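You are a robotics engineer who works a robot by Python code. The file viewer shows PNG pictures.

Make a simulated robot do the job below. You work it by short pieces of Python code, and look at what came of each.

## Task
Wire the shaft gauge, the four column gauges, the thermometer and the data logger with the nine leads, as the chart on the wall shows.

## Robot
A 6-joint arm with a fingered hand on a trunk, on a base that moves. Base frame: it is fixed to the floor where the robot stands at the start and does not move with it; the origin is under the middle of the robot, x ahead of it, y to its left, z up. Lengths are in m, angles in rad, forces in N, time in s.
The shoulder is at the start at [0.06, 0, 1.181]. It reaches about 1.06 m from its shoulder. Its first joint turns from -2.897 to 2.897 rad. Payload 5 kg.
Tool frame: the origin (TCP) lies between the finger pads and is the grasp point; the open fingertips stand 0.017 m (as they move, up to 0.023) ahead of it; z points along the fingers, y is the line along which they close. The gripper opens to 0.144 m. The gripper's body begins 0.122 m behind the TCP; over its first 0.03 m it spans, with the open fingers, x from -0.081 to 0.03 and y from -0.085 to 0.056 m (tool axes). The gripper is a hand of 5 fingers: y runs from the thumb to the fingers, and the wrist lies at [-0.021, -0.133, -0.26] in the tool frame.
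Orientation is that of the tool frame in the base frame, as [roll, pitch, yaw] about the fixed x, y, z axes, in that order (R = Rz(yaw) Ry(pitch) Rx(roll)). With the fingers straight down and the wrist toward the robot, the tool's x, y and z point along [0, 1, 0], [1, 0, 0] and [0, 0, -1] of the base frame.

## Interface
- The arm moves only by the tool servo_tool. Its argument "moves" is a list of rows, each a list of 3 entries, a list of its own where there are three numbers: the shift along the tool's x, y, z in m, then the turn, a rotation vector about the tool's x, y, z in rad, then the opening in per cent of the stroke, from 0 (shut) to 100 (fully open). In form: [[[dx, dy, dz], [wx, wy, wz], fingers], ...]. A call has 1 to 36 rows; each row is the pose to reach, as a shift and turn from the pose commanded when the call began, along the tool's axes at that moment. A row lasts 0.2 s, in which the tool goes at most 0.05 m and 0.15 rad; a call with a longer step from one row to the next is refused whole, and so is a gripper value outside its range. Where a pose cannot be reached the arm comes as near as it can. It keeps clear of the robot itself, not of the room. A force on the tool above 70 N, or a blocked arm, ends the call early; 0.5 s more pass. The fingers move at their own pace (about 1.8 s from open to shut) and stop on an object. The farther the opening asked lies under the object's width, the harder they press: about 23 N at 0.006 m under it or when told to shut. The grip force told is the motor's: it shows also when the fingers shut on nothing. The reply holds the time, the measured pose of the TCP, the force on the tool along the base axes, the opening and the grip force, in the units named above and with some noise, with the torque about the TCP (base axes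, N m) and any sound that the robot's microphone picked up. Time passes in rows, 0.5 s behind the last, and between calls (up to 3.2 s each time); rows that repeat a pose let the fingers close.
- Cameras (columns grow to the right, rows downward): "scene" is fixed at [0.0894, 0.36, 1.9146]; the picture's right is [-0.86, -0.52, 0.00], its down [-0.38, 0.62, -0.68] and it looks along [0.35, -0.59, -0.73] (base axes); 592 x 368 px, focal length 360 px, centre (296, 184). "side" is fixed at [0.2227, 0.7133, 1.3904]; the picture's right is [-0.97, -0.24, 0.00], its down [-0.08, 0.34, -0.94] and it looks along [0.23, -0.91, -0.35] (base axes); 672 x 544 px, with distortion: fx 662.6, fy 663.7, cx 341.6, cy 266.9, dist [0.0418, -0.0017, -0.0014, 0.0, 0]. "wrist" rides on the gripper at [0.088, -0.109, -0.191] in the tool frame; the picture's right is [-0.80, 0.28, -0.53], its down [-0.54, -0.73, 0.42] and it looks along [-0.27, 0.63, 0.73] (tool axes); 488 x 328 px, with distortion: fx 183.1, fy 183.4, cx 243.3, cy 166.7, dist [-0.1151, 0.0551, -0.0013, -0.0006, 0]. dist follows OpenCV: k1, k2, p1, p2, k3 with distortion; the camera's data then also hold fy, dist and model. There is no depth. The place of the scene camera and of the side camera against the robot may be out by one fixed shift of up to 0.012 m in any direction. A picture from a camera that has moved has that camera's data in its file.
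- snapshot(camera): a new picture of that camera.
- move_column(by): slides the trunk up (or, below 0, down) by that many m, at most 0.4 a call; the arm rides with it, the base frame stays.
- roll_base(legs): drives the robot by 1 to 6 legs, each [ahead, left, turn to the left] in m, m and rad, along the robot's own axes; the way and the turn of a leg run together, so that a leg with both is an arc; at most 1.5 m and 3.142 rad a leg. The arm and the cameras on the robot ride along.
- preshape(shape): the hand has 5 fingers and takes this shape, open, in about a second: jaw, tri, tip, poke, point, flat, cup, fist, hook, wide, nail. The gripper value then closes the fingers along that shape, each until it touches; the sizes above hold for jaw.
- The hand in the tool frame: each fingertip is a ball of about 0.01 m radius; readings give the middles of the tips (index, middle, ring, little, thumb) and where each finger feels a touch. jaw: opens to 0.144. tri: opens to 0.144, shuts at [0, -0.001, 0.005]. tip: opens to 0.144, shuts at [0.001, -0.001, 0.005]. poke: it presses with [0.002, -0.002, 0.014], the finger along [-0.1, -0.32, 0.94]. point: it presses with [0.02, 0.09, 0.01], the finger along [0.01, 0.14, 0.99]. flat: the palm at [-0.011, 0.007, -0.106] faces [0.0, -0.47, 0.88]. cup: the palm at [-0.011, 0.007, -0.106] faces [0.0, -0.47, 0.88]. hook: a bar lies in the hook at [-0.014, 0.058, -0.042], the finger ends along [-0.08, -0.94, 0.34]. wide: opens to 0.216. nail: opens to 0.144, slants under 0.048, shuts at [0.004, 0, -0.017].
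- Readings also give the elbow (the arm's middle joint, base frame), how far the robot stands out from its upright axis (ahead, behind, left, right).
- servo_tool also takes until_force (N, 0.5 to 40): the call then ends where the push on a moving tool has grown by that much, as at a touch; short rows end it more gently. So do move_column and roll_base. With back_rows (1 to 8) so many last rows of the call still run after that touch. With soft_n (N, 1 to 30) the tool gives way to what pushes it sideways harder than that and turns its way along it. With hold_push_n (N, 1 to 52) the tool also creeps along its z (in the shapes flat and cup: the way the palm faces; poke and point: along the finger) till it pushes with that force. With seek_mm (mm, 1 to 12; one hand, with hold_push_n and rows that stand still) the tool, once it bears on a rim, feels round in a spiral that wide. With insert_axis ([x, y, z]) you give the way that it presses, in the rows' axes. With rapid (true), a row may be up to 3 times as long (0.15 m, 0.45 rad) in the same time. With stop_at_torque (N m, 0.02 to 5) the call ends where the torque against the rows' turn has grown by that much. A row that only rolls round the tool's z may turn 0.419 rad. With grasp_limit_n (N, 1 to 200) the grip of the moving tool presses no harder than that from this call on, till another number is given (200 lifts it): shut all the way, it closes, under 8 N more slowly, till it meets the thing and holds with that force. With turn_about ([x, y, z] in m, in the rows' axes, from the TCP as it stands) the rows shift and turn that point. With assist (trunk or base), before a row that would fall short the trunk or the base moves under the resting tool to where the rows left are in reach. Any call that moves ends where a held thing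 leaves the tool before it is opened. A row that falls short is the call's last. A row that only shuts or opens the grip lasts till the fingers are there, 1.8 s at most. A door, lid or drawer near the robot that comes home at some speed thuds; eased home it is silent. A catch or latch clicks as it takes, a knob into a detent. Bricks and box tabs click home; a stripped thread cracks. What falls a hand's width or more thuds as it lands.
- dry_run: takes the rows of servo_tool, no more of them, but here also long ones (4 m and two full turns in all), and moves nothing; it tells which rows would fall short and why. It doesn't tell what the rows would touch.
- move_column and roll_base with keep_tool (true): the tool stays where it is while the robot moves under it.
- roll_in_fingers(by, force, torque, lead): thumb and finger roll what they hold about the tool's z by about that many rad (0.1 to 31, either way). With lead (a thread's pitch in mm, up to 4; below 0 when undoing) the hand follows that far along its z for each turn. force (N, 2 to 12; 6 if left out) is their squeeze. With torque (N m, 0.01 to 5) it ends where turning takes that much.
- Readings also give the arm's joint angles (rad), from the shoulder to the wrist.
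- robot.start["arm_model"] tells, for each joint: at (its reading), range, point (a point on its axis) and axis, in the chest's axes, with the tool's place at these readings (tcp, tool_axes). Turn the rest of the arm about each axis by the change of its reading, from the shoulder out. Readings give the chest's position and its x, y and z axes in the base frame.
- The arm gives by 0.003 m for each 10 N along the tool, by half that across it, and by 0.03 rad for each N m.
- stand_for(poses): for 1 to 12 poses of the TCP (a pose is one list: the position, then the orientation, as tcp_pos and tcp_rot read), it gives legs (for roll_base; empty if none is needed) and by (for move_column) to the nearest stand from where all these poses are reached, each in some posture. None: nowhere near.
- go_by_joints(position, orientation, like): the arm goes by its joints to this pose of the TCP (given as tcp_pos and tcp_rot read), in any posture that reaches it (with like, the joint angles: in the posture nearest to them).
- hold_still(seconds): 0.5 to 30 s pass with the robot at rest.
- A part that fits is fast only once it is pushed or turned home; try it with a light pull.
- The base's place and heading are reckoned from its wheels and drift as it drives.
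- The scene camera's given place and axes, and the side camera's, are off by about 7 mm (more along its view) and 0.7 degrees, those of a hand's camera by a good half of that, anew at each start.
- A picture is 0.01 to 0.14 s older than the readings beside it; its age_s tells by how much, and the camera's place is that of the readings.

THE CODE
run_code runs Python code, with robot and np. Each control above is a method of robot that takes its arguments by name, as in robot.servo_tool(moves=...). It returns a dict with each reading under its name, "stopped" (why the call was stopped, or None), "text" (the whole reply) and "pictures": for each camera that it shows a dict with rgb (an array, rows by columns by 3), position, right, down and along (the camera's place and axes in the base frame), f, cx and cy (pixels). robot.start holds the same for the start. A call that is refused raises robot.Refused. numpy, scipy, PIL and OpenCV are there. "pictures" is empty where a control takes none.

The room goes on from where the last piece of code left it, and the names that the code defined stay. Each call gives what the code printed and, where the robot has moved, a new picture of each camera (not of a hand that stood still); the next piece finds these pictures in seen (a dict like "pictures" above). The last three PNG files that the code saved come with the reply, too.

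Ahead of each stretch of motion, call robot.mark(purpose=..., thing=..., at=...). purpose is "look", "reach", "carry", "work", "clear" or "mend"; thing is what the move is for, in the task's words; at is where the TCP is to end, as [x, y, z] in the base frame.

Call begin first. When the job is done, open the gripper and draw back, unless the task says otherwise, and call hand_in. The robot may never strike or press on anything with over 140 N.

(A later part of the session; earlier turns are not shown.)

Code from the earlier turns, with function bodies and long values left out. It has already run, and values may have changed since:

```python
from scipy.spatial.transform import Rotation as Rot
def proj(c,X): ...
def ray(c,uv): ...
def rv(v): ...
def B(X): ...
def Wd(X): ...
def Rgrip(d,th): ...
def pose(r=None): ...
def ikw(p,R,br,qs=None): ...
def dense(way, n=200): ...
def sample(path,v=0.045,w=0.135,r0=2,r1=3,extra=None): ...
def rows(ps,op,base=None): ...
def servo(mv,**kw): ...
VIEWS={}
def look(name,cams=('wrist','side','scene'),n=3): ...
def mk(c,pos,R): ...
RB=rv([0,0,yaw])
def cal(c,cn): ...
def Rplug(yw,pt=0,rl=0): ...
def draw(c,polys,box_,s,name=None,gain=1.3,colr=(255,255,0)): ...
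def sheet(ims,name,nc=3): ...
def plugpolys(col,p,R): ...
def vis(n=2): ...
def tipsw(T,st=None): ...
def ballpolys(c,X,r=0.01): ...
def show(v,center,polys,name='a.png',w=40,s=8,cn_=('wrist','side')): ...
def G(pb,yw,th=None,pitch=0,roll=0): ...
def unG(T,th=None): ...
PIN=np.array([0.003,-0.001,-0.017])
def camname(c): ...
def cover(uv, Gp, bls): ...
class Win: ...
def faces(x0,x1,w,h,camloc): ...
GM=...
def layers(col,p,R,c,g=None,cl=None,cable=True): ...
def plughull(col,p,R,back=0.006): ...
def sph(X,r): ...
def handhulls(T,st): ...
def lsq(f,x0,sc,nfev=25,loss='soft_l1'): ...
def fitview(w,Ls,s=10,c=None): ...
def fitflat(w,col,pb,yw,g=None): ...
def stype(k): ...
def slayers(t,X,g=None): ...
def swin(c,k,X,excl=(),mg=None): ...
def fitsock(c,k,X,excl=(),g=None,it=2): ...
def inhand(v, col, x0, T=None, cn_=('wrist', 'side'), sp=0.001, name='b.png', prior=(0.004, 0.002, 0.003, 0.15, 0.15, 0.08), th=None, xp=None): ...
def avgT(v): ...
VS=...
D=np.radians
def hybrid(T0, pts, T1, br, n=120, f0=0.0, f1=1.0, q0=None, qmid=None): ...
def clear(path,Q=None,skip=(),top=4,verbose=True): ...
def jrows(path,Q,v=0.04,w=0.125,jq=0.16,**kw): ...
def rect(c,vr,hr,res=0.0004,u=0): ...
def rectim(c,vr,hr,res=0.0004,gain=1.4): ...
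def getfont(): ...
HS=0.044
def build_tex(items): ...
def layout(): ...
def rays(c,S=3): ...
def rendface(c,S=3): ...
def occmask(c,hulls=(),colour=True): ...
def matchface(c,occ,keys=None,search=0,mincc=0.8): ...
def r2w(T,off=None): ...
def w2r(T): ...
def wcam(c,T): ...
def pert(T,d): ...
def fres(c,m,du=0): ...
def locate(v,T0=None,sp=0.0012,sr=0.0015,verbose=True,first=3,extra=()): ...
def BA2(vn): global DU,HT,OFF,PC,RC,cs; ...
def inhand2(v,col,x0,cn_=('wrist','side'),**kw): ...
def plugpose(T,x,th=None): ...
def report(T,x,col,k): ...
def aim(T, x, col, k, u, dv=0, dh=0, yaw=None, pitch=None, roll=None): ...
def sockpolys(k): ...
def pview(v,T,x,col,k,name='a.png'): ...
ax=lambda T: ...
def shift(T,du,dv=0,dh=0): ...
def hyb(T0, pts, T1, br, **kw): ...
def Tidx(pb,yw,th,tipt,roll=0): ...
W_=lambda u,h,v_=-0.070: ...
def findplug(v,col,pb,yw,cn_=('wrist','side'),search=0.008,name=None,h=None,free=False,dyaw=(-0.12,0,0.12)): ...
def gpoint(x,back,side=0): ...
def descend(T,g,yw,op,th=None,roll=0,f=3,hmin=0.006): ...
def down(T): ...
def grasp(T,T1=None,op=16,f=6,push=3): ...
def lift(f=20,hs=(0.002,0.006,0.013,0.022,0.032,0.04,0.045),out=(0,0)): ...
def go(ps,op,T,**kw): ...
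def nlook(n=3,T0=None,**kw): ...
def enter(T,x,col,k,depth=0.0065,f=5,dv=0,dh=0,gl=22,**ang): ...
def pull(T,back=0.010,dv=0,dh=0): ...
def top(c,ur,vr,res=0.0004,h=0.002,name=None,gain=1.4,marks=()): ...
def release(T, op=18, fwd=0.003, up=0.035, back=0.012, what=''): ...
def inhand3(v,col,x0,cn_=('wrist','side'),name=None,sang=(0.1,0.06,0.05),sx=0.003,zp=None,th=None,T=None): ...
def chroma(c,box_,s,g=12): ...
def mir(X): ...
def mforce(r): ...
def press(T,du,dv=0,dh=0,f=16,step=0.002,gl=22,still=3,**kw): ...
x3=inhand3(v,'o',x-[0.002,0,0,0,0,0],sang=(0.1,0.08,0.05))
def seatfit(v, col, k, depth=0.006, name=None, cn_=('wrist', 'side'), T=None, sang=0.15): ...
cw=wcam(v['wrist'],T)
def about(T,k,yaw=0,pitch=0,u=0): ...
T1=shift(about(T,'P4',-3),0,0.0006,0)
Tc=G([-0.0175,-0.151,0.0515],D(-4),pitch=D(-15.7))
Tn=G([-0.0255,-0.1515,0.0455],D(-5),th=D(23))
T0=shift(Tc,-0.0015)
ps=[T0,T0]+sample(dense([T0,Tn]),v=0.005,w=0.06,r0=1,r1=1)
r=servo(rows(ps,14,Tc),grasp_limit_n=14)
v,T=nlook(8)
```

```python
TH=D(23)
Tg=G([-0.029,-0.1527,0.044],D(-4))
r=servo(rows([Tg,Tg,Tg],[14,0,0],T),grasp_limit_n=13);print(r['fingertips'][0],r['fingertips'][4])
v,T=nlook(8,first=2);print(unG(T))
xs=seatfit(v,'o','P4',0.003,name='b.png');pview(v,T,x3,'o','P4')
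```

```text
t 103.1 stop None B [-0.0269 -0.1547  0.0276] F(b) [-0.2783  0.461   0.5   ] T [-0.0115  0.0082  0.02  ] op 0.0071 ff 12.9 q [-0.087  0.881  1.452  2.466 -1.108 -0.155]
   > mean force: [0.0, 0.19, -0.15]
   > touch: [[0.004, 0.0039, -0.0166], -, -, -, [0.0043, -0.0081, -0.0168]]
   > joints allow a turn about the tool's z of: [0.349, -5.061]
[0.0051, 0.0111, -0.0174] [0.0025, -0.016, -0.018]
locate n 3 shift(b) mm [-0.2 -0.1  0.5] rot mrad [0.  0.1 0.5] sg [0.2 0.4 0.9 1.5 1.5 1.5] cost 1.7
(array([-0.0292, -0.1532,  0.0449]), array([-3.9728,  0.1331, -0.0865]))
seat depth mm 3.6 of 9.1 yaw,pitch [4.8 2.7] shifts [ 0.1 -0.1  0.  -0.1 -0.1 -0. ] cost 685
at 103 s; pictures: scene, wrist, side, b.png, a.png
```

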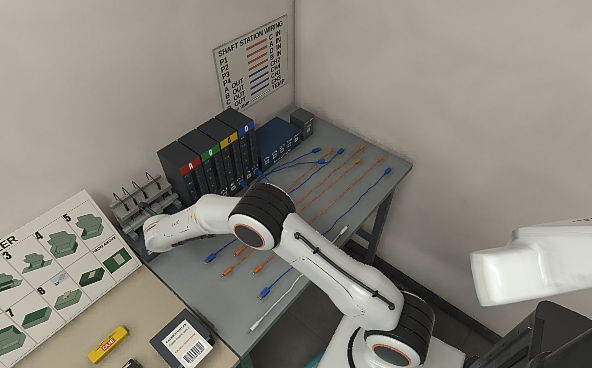

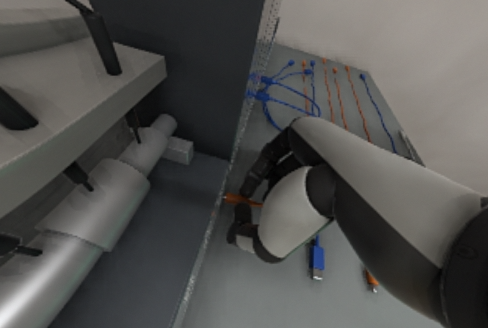

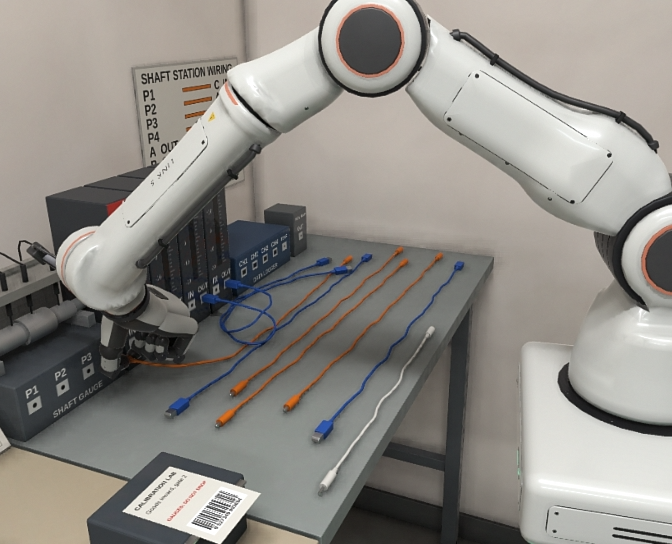

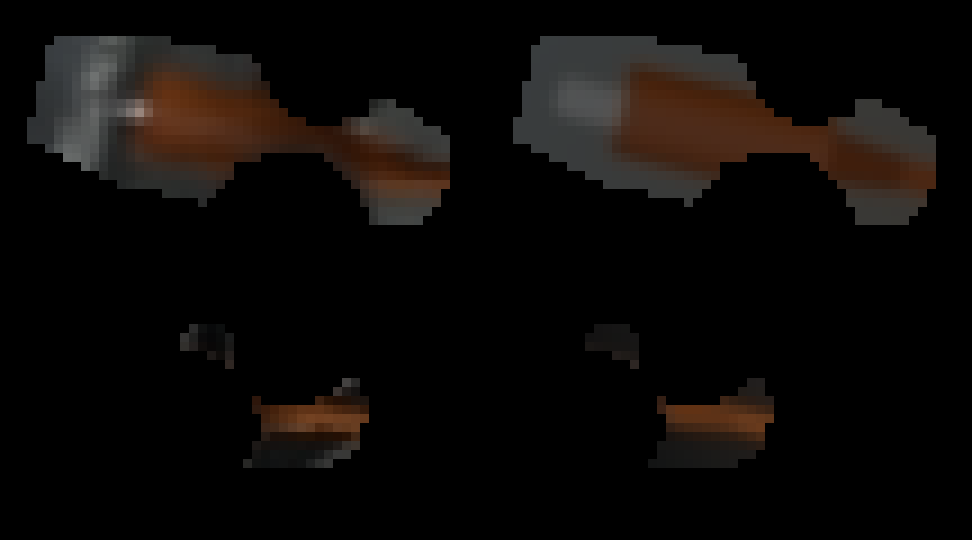

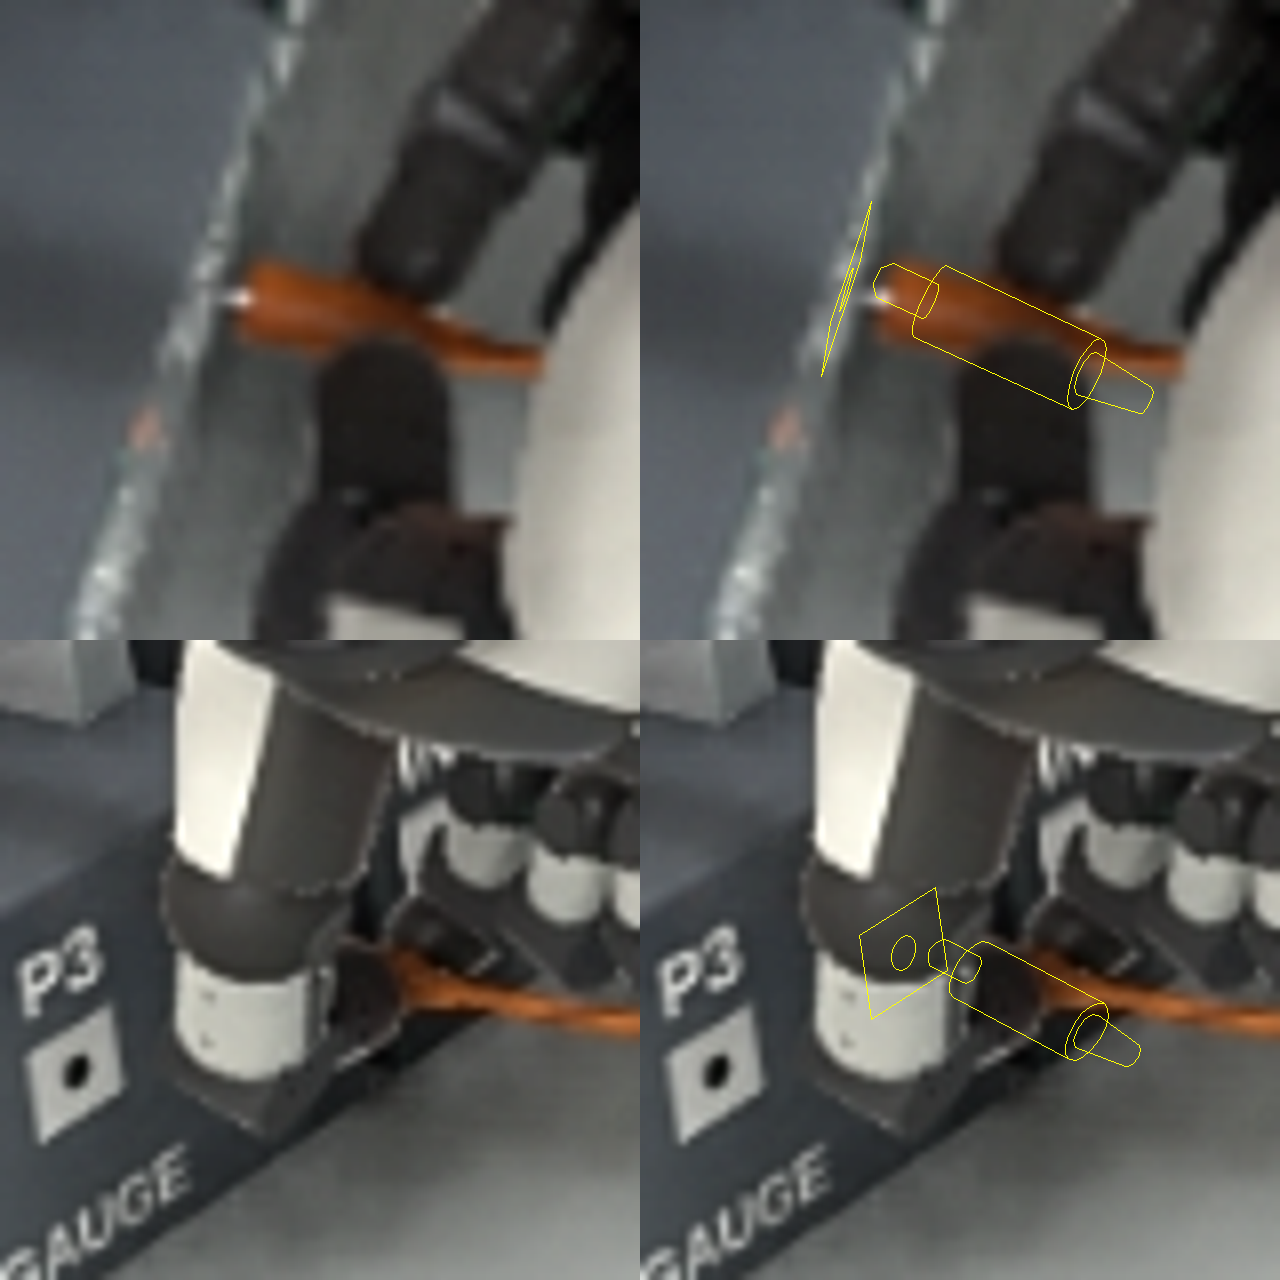

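```python
robot.mark(purpose='work',thing='orange lead plug in P4',at=[float(a) for a in shift(T,0.007,0.003,0.001)[0]])
T1=shift(about(T,'P4',-1.5),0,0.0021,0.0008)
ps=[shift(about(T,'P4',-0.7),0,0.001,0.0004),shift(T1,0.0005)]+[shift(T1,a) for a in (0.0025,0.0045,0.0065,0.0085,0.0105,0.012,0.012,0.012)]
r=servo(rows(ps,0,T),until_force=16,grasp_limit_n=14);print('F mean(b)',mforce(r).round(1),r['fingertips'][0],r['fingertips'][4])
v,T=nlook(8,first=2);print(unG(T))
seatfit(v,'o','P4',0.008,name='b.png');pview(v,T,x3,'o','P4')
```

```text
t 105.2 stop None B [-0.0177 -0.1514  0.0264] F(b) [-9.6044 -1.3731  1.    ] T [ 0.0177 -0.1694  0.03  ] op 0.0058 ff 14.3 q [-0.093  0.918  1.384  2.512 -1.155 -0.155]
   > mean force: [-9.6, 0.69, 0.35]
   > touch: [[0.0042, 0.0043, -0.0167], -, -, -, [0.0016, -0.0072, -0.0154]]
   > joints allow a turn about the tool's z of: [0.349, -5.236]
   > heard: snap
F mean(b) [-9.6 -0.9  0.4] [0.0055, 0.011, -0.0152] [0.001, -0.0147, -0.0191]
locate n 0 shift(b) mm [0. 0. 0.] rot mrad [0. 0. 0.] sg [1.2 1.2 1.2 1.5 1.5 1.5] cost 0.0
(array([-0.0196, -0.1504,  0.0438]), array([-5.658 ,  0.1881, -0.1882]))
seat depth mm 9.4 of 9.1 yaw,pitch [-1.5  2.8] shifts [ 0.1  0.3 -0.1 -0.1 -0.  -0.1] cost 299
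at 105 s; pictures: scene, wrist, side, b.png, a.png
```

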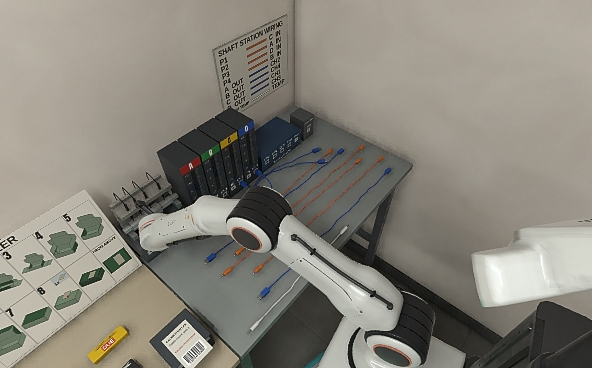

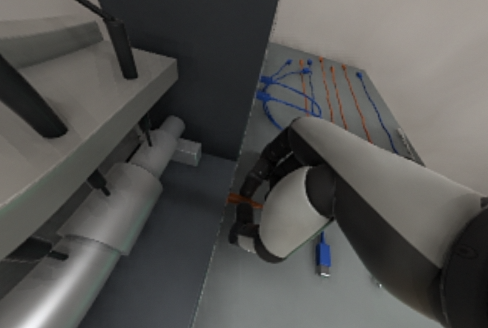

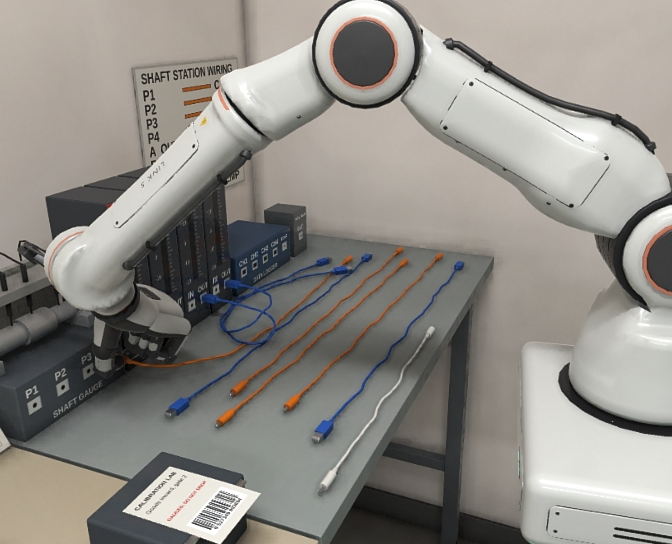

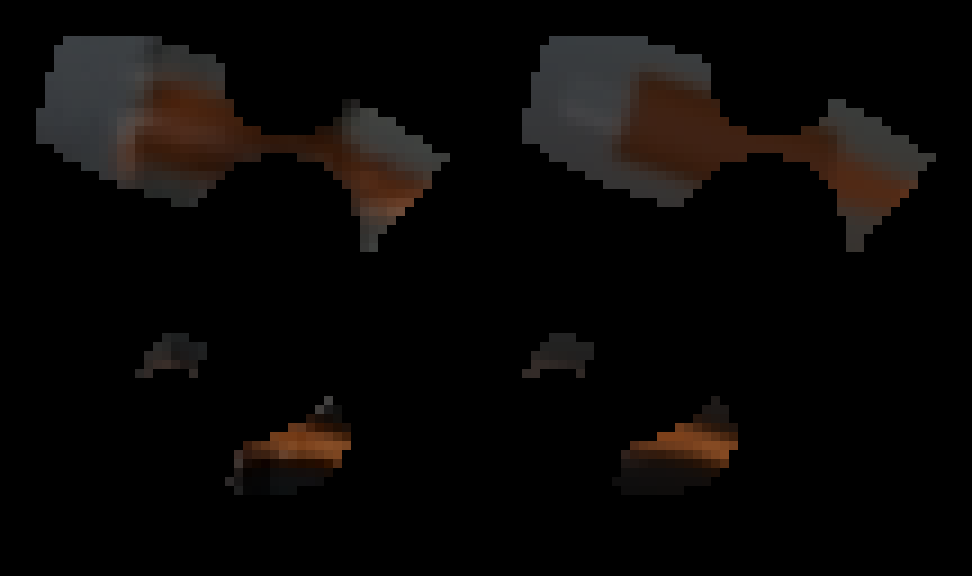

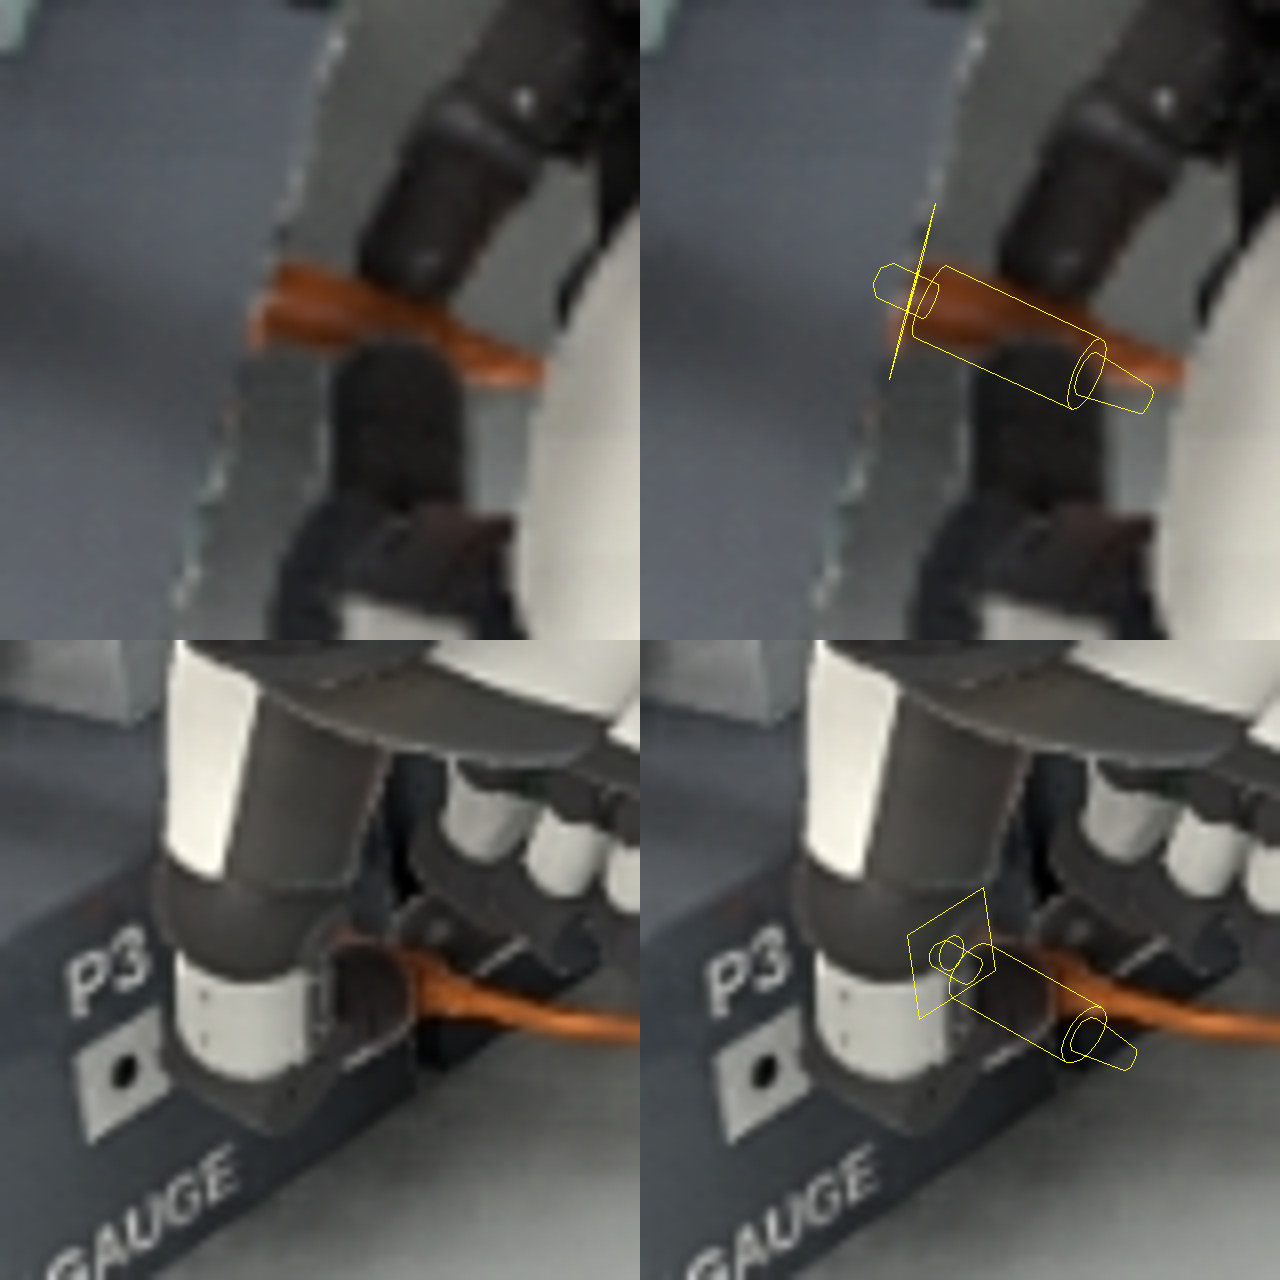

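```python
Tc=shift(T,0.0024,0,0.0008)
f=pull(Tc,0.008,-0.0004);print('pull',f)
Tp=r2w(pose());print(unG(Tp))
```

```text
t 106.3 stop None B [-0.0203 -0.1523  0.0276] F(b) [ 6.5276  0.3616 -0.6   ] T [ 0.02    0.1249 -0.02  ] op 0.0051 ff 14.1 q [-0.094  0.906  1.403  2.506 -1.15  -0.152]
   > mean force: [5.32, -1.54, -0.16]
   > touch: [[0.0043, 0.0036, -0.0149], -, -, -, [0.0027, -0.0089, -0.0157]]
   > joints allow a turn about the tool's z of: [0.349, -5.061]
pull 6.527574774412259
(array([-0.0237, -0.1497,  0.0452]), array([-5.6167,  0.1815, -0.2115]))
at 106 s; pictures: scene, wrist, side
```

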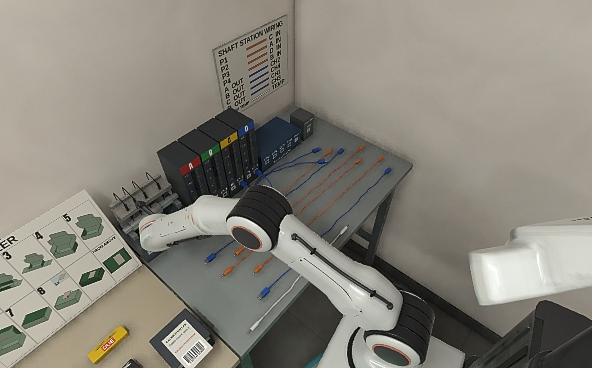

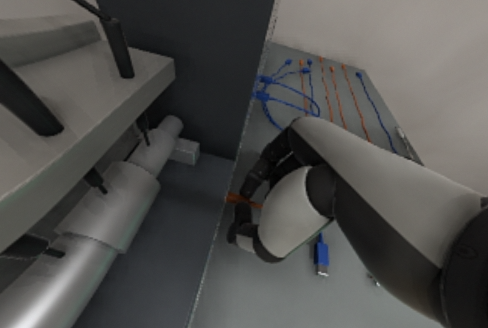

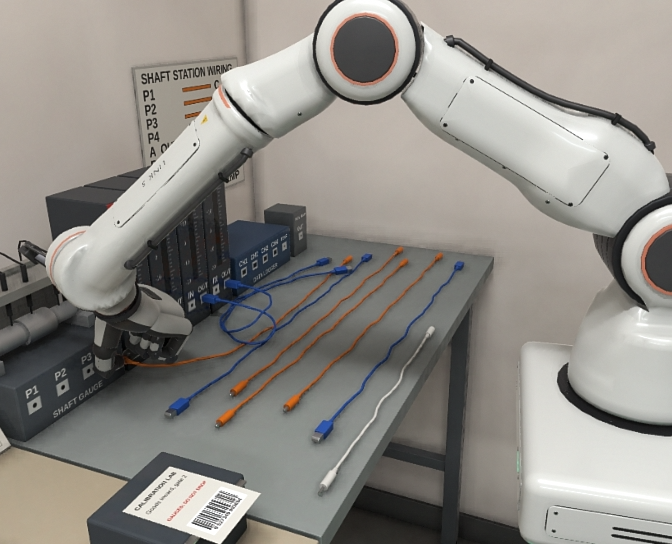

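```python
Tb=release(Tp,op=16,fwd=0.002,what='orange lead plug in P4')
def plan_pick(T0,g,yw,th,h=0.035,pts=None,br=1,**kw):
    T1=G([*g,h],yw,th);p0=B(T0[0]+T0[1]@PIN)
    if pts is None: pts=[[(p0[0]+g[0])/2-0.01,(p0[1]+g[1])/2,0.10],[g[0]+0.1*(p0[0]-g[0]),g[1]+0.1*(p0[1]-g[1]),0.068]]
    path,Q=hyb(T0,pts,T1,br,**kw);clear(path,Q);print('q end',Q[-1].round(2),'qmin',Q.min(0).round(2),'qmax',Q.max(0).round(2));ps=jrows(path,Q);print(len(ps),'rows',robot.dry_run(moves=rows(ps,16,T0))['text'][:200]);return ps,T1
xL=np.array([-0.142,-0.105,D(88)]);g=gpoint(xL,0.021)
for th in (20,24):
    ps,T1=plan_pick(Tb,g,xL[2]-D(3),D(th))
```

```text
t 108.0 stop None B [-0.0324 -0.1533  0.062 ] F(b) [ 0.0162 -0.0987 -0.9   ] T [ 0.0016 -0.0099  0.01  ] op 0.0241 ff 0.0 q [-0.096  0.817  1.466  2.527 -1.171 -0.168]
   > joints allow a turn about the tool's z of: [0.349, -5.061]
clear [(('ip', 'gauge'), 0.022, 0), (('thumb', 'gauge'), 0.024, 0), (('idx', 'gauge'), 0.027, 0), (('idx', 'cols'), 0.029, 0)]
q end [ 0.28  0.57  0.    2.06  1.97  0.39 -2.01] qmin [-0.1   0.45  0.    1.48  1.97 -1.17 -2.01] qmax [ 0.28  0.81  0.    2.07  2.52  0.39 -0.16]
16 rows every row is in reach
fingertips at the last pose, as now bent (base frame): [[0.68, -0.061, 0.896], [0.645, -0.085, 0.939], [0.634, -0.109, 0.942], [0.629, -0.128, 0.946], [0.636, -0.051, 0.898]]
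clear [(('ip', 'gauge'), 0.022, 0), (('thumb', 'gauge'), 0.024, 0), (('idx', 'gauge'), 0.027, 0), (('idx', 'cols'), 0.029, 0)]
q end [ 0.32  0.59  0.    2.06  1.89  0.48 -1.96] qmin [-0.1   0.44  0.    1.48  1.89 -1.17 -1.96] qmax [ 0.32  0.81  0.    2.07  2.52  0.48 -0.16]
16 rows every row is in reach
fingertips at the last pose, as now bent (base frame): [[0.68, -0.061, 0.896], [0.644, -0.088, 0.936], [0.634, -0.112, 0.938], [0.628, -0.131, 0.94], [0.636, -0.051, 0.898]]
at 108 s; pictures: scene, wrist, side
```

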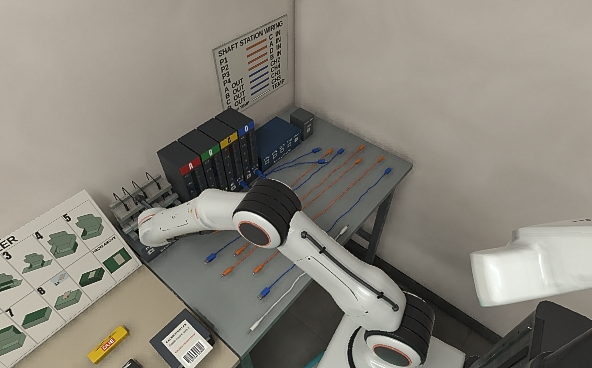

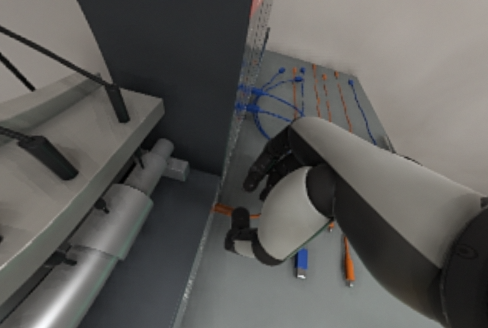

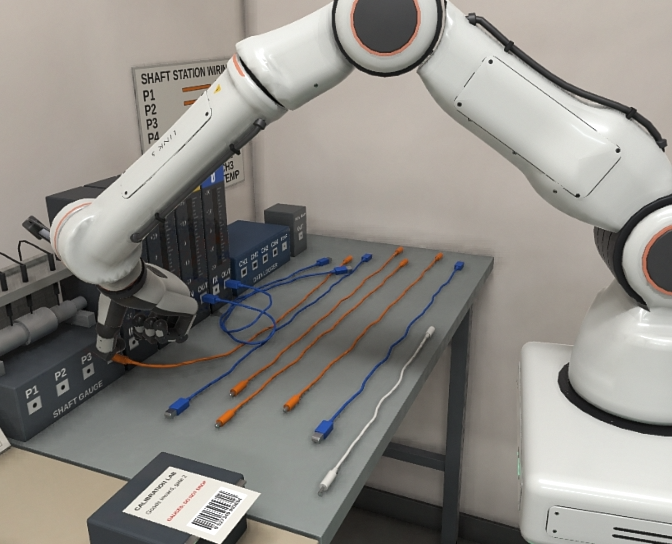

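```python
TH=D(22)
ps,T1=plan_pick(Tb,g,xL[2]-D(3),TH)
robot.mark(purpose='reach',thing='blue lead, plug for A OUT',at=[float(a) for a in G([*g,0.010],xL[2]-D(3))[0]])
r=go(ps,16,Tb)
v,T=nlook(4);print(unG(T))
xL=findplug(v,'b',xL[:2],xL[2],name='b.png')
x6=findplug(v,'o',(-0.2206,-0.106),D(87),search=0)
top(wcam(v['wrist'],T),(-0.28,0.0),(-0.03,-0.3),0.0004,h=0.005,name='a.png')
```

```text
clear [(('ip', 'gauge'), 0.022, 0), (('thumb', 'gauge'), 0.024, 0), (('idx', 'gauge'), 0.027, 0), (('idx', 'cols'), 0.029, 0)]
q end [ 0.3   0.58  0.    2.06  1.93  0.44 -1.98] qmin [-0.1   0.45  0.    1.48  1.93 -1.17 -1.98] qmax [ 0.3   0.81  0.    2.07  2.52  0.44 -0.16]
16 rows every row is in reach
fingertips at the last pose, as now bent (base frame): [[0.68, -0.061, 0.896], [0.644, -0.087, 0.937], [0.634, -0.111, 0.94], [0.628, -0.129, 0.943], [0.636, -0.051, 0.898]]
t 111.7 stop None B [-0.1419 -0.1235  0.0187] F(b) [-0.7733 -0.2282 -0.2   ] T [ 0.023  -0.0165 -0.01  ] op 0.0241 ff 0.1 q [ 0.297  0.583  2.054  1.911  0.431 -1.955]
   > joints allow a turn about the tool's z of: [1.222, -1.745]
locate n 17 shift(b) mm [0.2 0.4 0.4] rot mrad [ 0.9 -0.2 -0.7] sg [0.3 0.2 0.3 1.  1.4 1.1] cost 4.2
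(array([-0.1434, -0.1254,  0.0361]), array([85.0001,  0.1654,  0.1304]))
plug front [-0.1421 -0.1062  0.0042] yaw,pitch,roll [88.6  0.   0. ] cost 810 n [531, 610]
plug front [-0.2209 -0.1062  0.005 ] yaw,pitch,roll [87.1  0.   0. ] cost 827 n [776, 455]
at 112 s; pictures: scene, wrist, side, b.png, a.png
```

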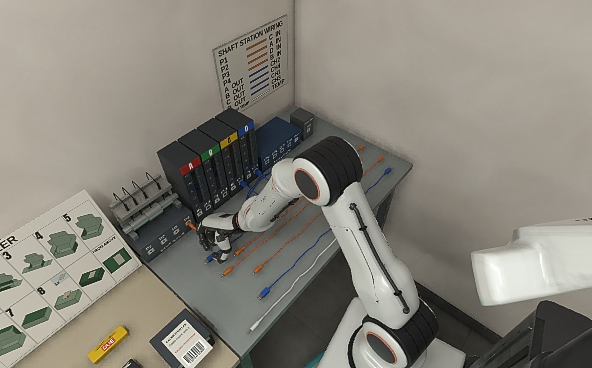

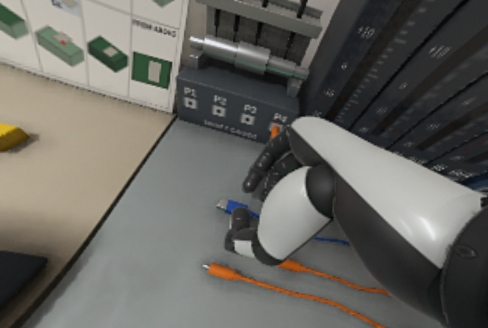

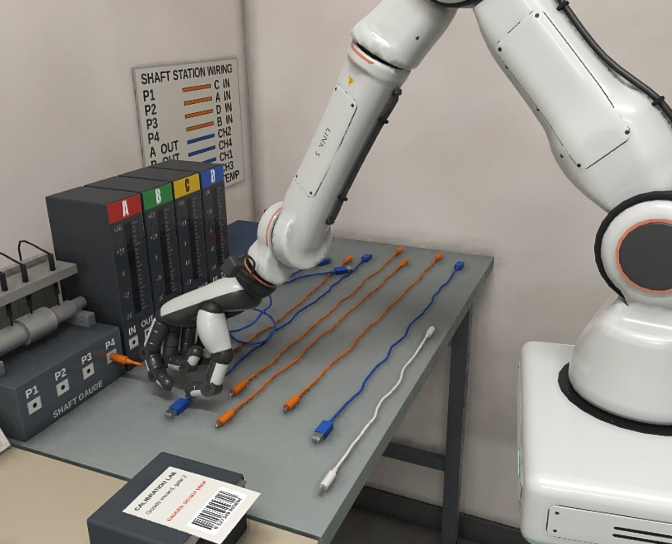

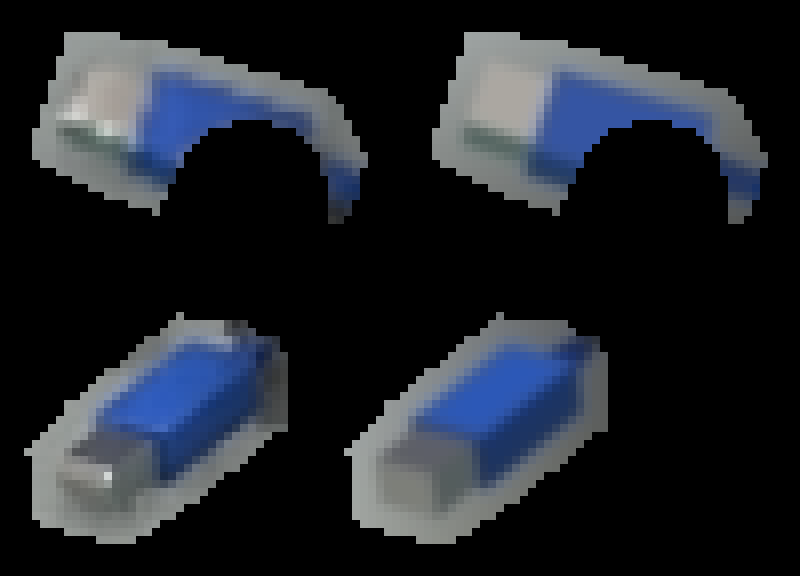

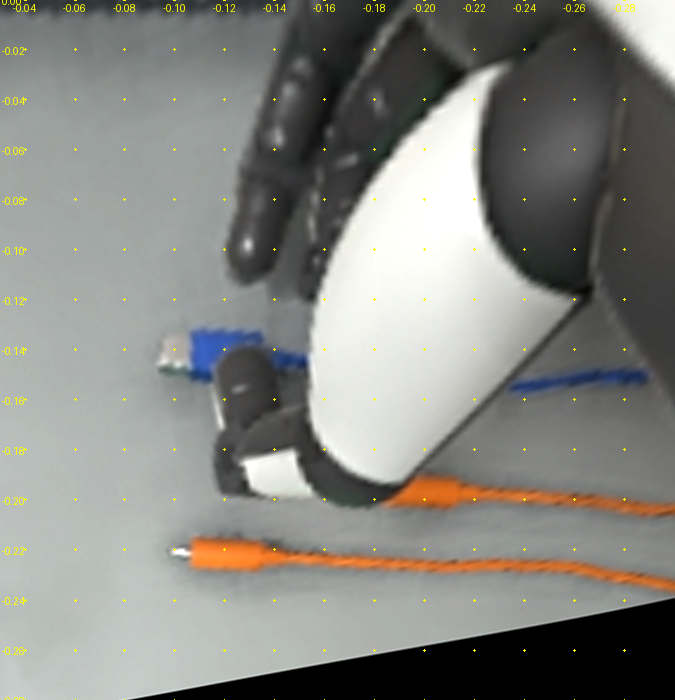

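```python
VIEWS['L4pre']=v
g=gpoint(xL,0.021);yw=xL[2]-D(3)
r=descend(T,g,yw,16);T=r2w(pose());print(unG(T))
r=grasp(T)
v=look('L4g',n=6);T=locate(v);print(unG(T))
xg=findplug(v,'b',xL[:2],xL[2],search=0,name='b.png')
c2=cal(v['side'],'side');uv=proj(c2,T[0])[0];draw(c2,[],(uv[0]-60,uv[1]-80,uv[0]+60,uv[1]+30),9,gain=1.7,name='a.png')
```

```text
t 114.2 stop stopped in row 10: the force on the tool changed by as much as was asked; the commanded pose now lies on the row's line, as far along as the tool got B [-0.1412 -0.1238 -0.0084] F(b) [ 0.5713 -1.629   1.    ] T [-0.0459  0.033   0.01  ] op 0.0245 ff 0.1 q [ 0.3    0.648  2.037  1.997  0.457 -2.079]
   > touch: [-, -, -, -, [-0.0016, -0.0154, -0.007]]
   > joints allow a turn about the tool's z of: [0.349, -1.745]
   > stopped in row 10: the force on the tool changed by as much as was asked; the commanded pose now lies on the row's line, as far along as the tool got
(array([-0.1422, -0.1263,  0.0094]), array([85.7388, -0.3684, -0.1686]))
t 116.1 stop None B [-0.1414 -0.1245 -0.0077] F(b) [-0.6391  0.8072  3.3   ] T [-0.0131  0.0181  0.02  ] op 0.0119 ff 6.4 q [ 0.298  0.649  2.035  2.002  0.457 -2.082]
   > mean force: [-0.76, -0.61, 3.97]
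   > touch: [[0.0039, 0.0072, -0.0145], -, -, -, [0.0014, -0.0111, -0.015]]
   > joints allow a turn about the tool's z of: [0.349, -1.745]
[0.0042, 0.0152, -0.0153] [0.003, -0.018, -0.0181]
locate n 16 shift(b) mm [0.  0.  0.1] rot mrad [ 0.3  0.  -1.5] sg [0.3 0.2 0.3 0.7 1.4 1. ] cost 4.2
(array([-0.1427, -0.1271,  0.0095]), array([85.6388, -0.3191, -0.2201]))
plug front [-0.1423 -0.1062  0.0042] yaw,pitch,roll [90.4  0.   0. ] cost 796 n [676, 414]
at 116 s; pictures: scene, wrist, side, b.png, a.png
```

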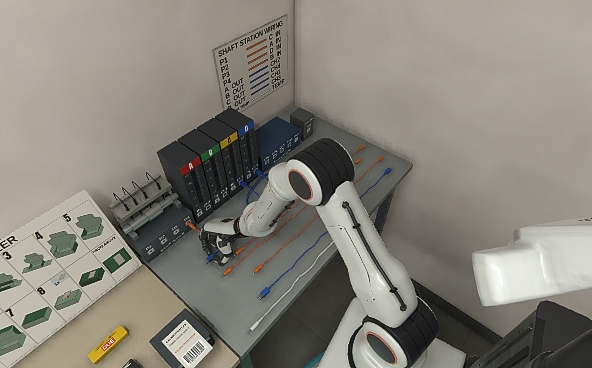

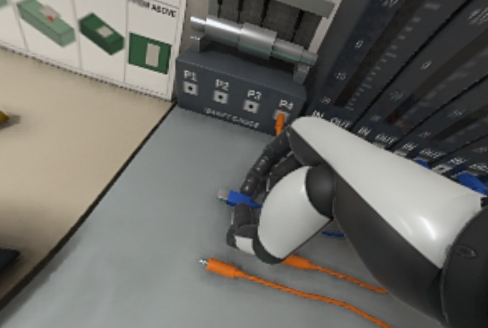

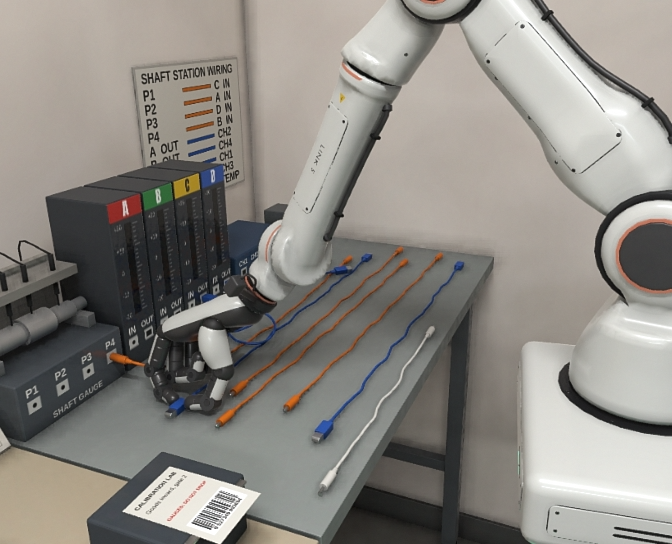

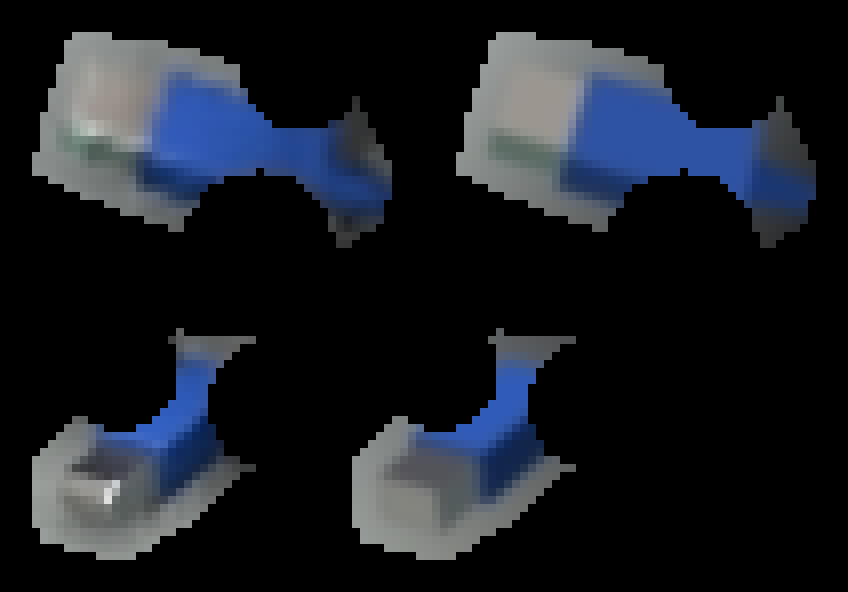

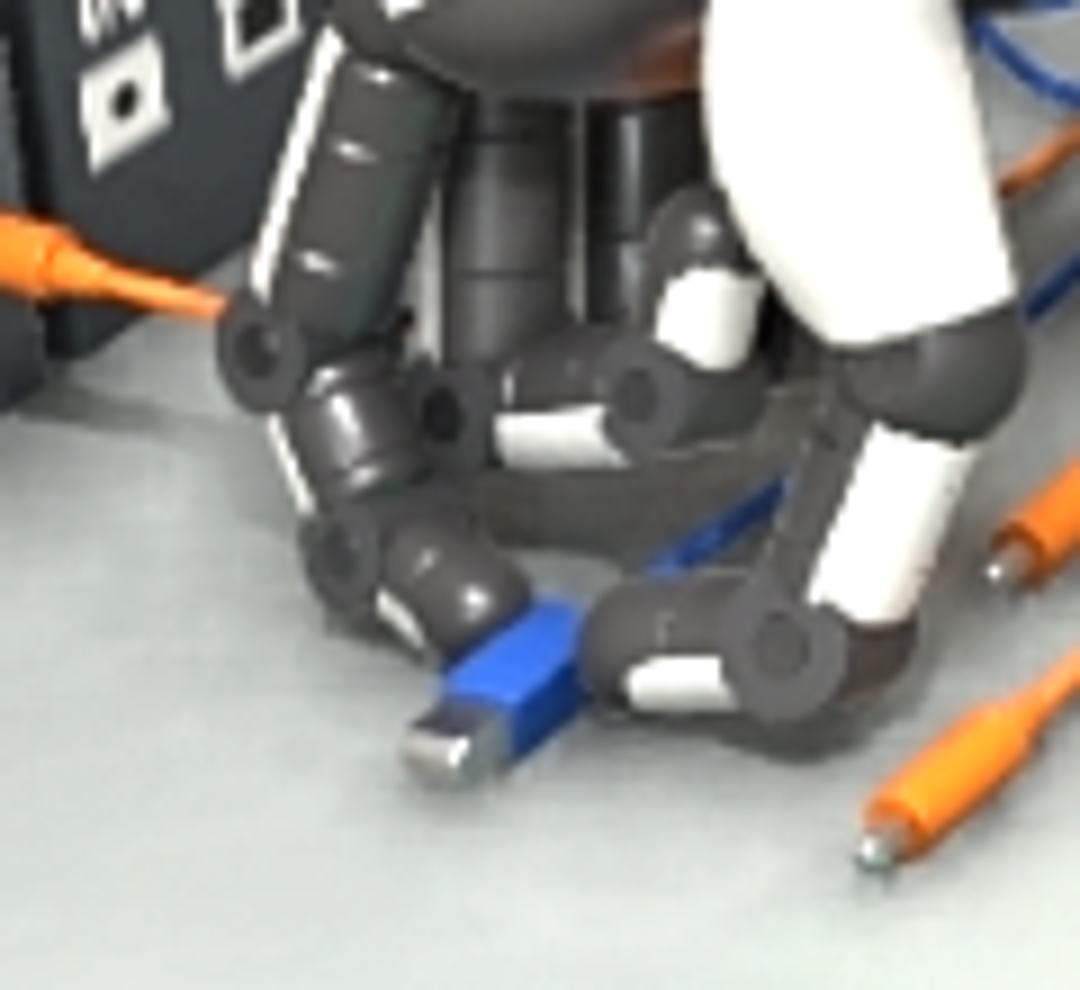

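```python
def x_from(T,xg):
    Rg=T[1]@Rgrip((1,0),TH).T;o=T[0]+T[1]@PIN;p=Wd([xg[0],xg[1],xg[3]]);R=Rg.T@Rplug(xg[2],xg[4],xg[5]);e=Rot.from_matrix(R).as_euler('ZYX')
    return np.r_[Rg.T@(p-o),e[0],-e[1],e[2]]
x=x_from(T,xg);print(x)
def plan_carry(T0,x,col,k,u=-0.015,pts=None,br=-1,hmid=0.085,ang=dict(yaw=0,pitch=0,roll=0),dv=0,dh=0,**kw):
    T1=aim(T0,x,col,k,u,dv,dh,**ang);p0=B(T0[0]+T0[1]@PIN);p1=B(T1[0]+T1[1]@PIN)
    if pts is None: pts=[[p0[0]*0.6+p1[0]*0.4-0.01,(p0[1]+p1[1])/2,hmid],[p1[0]-0.012,p1[1]+0.08*(p0[1]-p1[1]),p1[2]+0.012]]
    path,Q=hyb(T0,pts,T1,br,**kw);clear(path,Q,top=5);print('q end',Q[-1].round(2),'qmin',Q.min(0).round(2),'qmax',Q.max(0).round(2));ps=jrows(path,Q);print(len(ps),'rows',robot.dry_run(moves=rows(ps,0,T0))['text'][:60]);return ps,T1
Tend=aim(T,x,'b','AO',0.0118,yaw=0,pitch=0,roll=0);print(ikw(*w2r(Tend),-1));clear([Tend],top=6)
robot.mark(purpose='carry',thing='blue lead, plug to A OUT',at=[float(a) for a in Tend[0]])
r=lift(20)
v,T=nlook(4);print(unG(T))
x=inhand3(v,'b',x,name='b.png')
ps,T1=plan_carry(T,x,'b','AO')
```

```text
[ 0.0208  0.0012 -0.0052  0.0836  0.0059  0.0034]
[ 0.053   0.867   0.      1.4551  2.4245 -1.0361 -0.2828]
clear [(('ip', 'cols'), 0.006, 0), (('ip', 'gauge'), 0.009, 0), (('thumb', 'cols'), 0.009, 0), (('idx', 'cols'), 0.012, 0), (('dip', 'cols'), 0.014, 0), (('tmcp', 'cols'), 0.021, 0)]
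t 117.8 stop None B [-0.1411 -0.1256  0.0357] F(b) [-0.1488 -0.3284  0.3   ] T [-0.0181 -0.0131  0.    ] op 0.0115 ff 9.0 q [ 0.298  0.543  2.059  1.826  0.415 -1.869]
   > touch: [[0.0043, 0.0067, -0.0164], -, -, -, [0.0033, -0.0089, -0.0179]]
   > joints allow a turn about the tool's z of: [0.349, -1.745]
[0.0042, 0.0152, -0.0153] [0.004, -0.0172, -0.0178]
locate n 18 shift(b) mm [-0.3  0.8  0.1] rot mrad [-0.2 -0.  -1.6] sg [0.2 0.2 0.3 0.9 1.4 1.3] cost 3.9
(array([-0.143 , -0.1272,  0.0534]), array([85.6148, -0.383 , -0.2464]))
in hand mm [21.1  0.5 -4.7] [ 3.5  1.9 -0.4] at pinch y,z [-0.8 -5.4] prior [-0.8 -5.3] shift [ 0.1 -0.   0.1] cost 925
clear [(('ip', 'cols'), 0.034, 119), (('ip', 'gauge'), 0.035, 119), (('thumb', 'cols'), 0.036, 119), (('idx', 'cols'), 0.038, 119), (('dip', 'cols'), 0.04, 119)]
q end [ 0.06  0.8   0.    1.56  2.4  -1.   -0.29] qmin [ 0.06  0.45  0.    1.56  1.83 -1.   -1.88] qmax [ 0.3   0.8   0.    2.07  2.4   0.42 -0.29]
16 rows every row is in reach
fingertips at the last pose, as now be
at 118 s; pictures: scene, wrist, side, b.png
```

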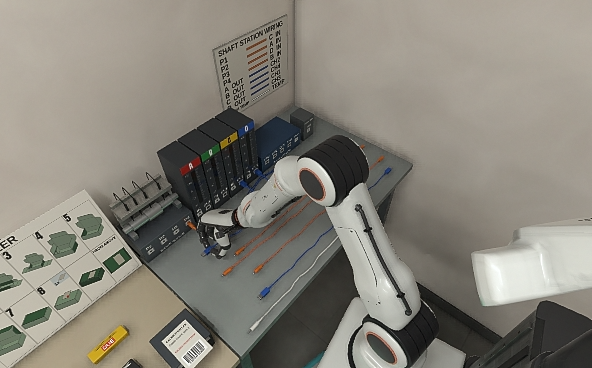

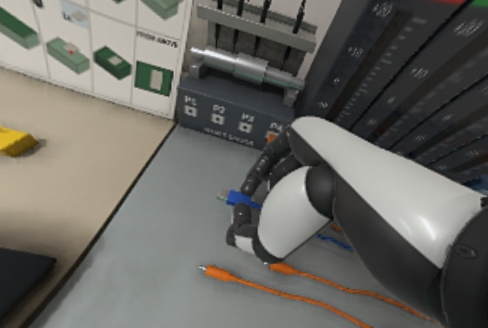

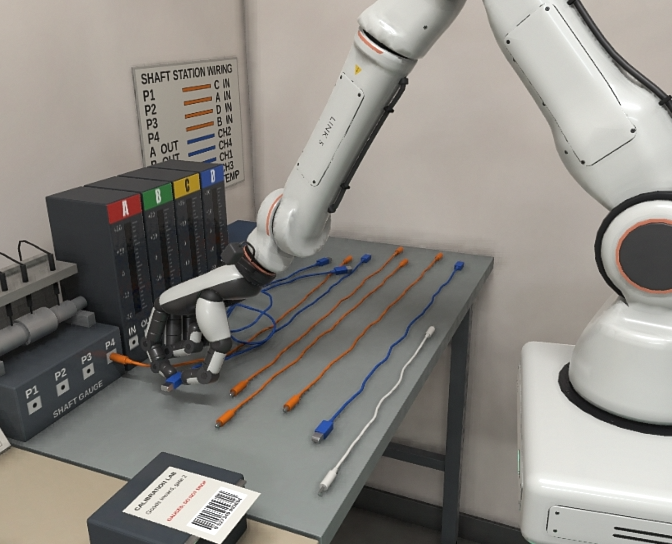

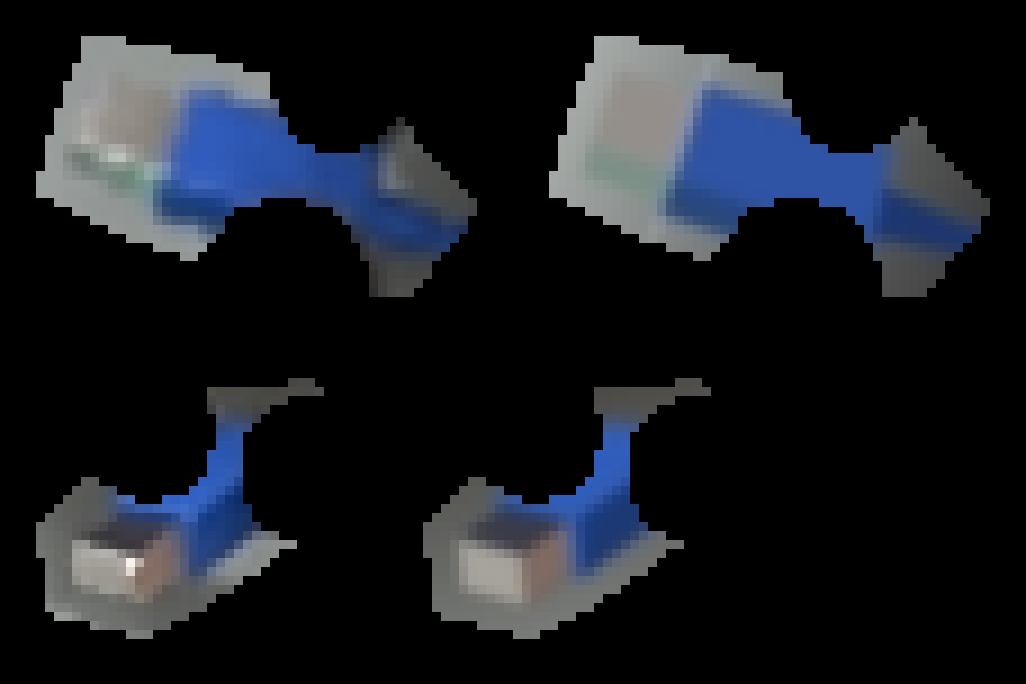

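```python
r=go(ps,0,T,grasp_limit_n=20)
v,T=nlook(6);print(unG(T))
x1=inhand3(v,'b',x,name='b.png',sang=(0.08,0.03,0.04));report(T,x1,'b','AO');pview(v,T,x1,'b','AO')
```

```text
t 121.8 stop None B [-0.0438 -0.2407  0.0312] F(b) [-0.4772 -0.1796  0.8   ] T [0.0181 0.0131 0.01  ] op 0.0101 ff 8.6 q [ 0.056  0.806  1.557  2.407 -0.997 -0.304]
   > touch: [[0.0036, 0.0071, -0.0157], -, -, -, [0.0039, -0.0096, -0.0162]]
   > joints allow a turn about the tool's z of: [0.349, -5.061]
locate n 6 shift(b) mm [-1.1 -0.6  0.4] rot mrad [-0.3  2.7 -0.4] sg [0.1 0.3 0.6 1.5 1.6 1.2] cost 4.5
(array([-0.0463, -0.2394,  0.0493]), array([-3.2151, -2.1793,  0.3418]))
in hand mm [21.6 -0.4 -4.5] [ 1.3  2.  -0.1] at pinch y,z [-0.9 -5.3] prior [-0.8 -5.4] shift [0.1 0.  0.1] cost 304
tip-socket mm [-13.2  -2.4  -0.1] yaw,pitch,roll [-1.9 -0.2  0.3]
at 122 s; pictures: scene, wrist, side, b.png, a.png
```

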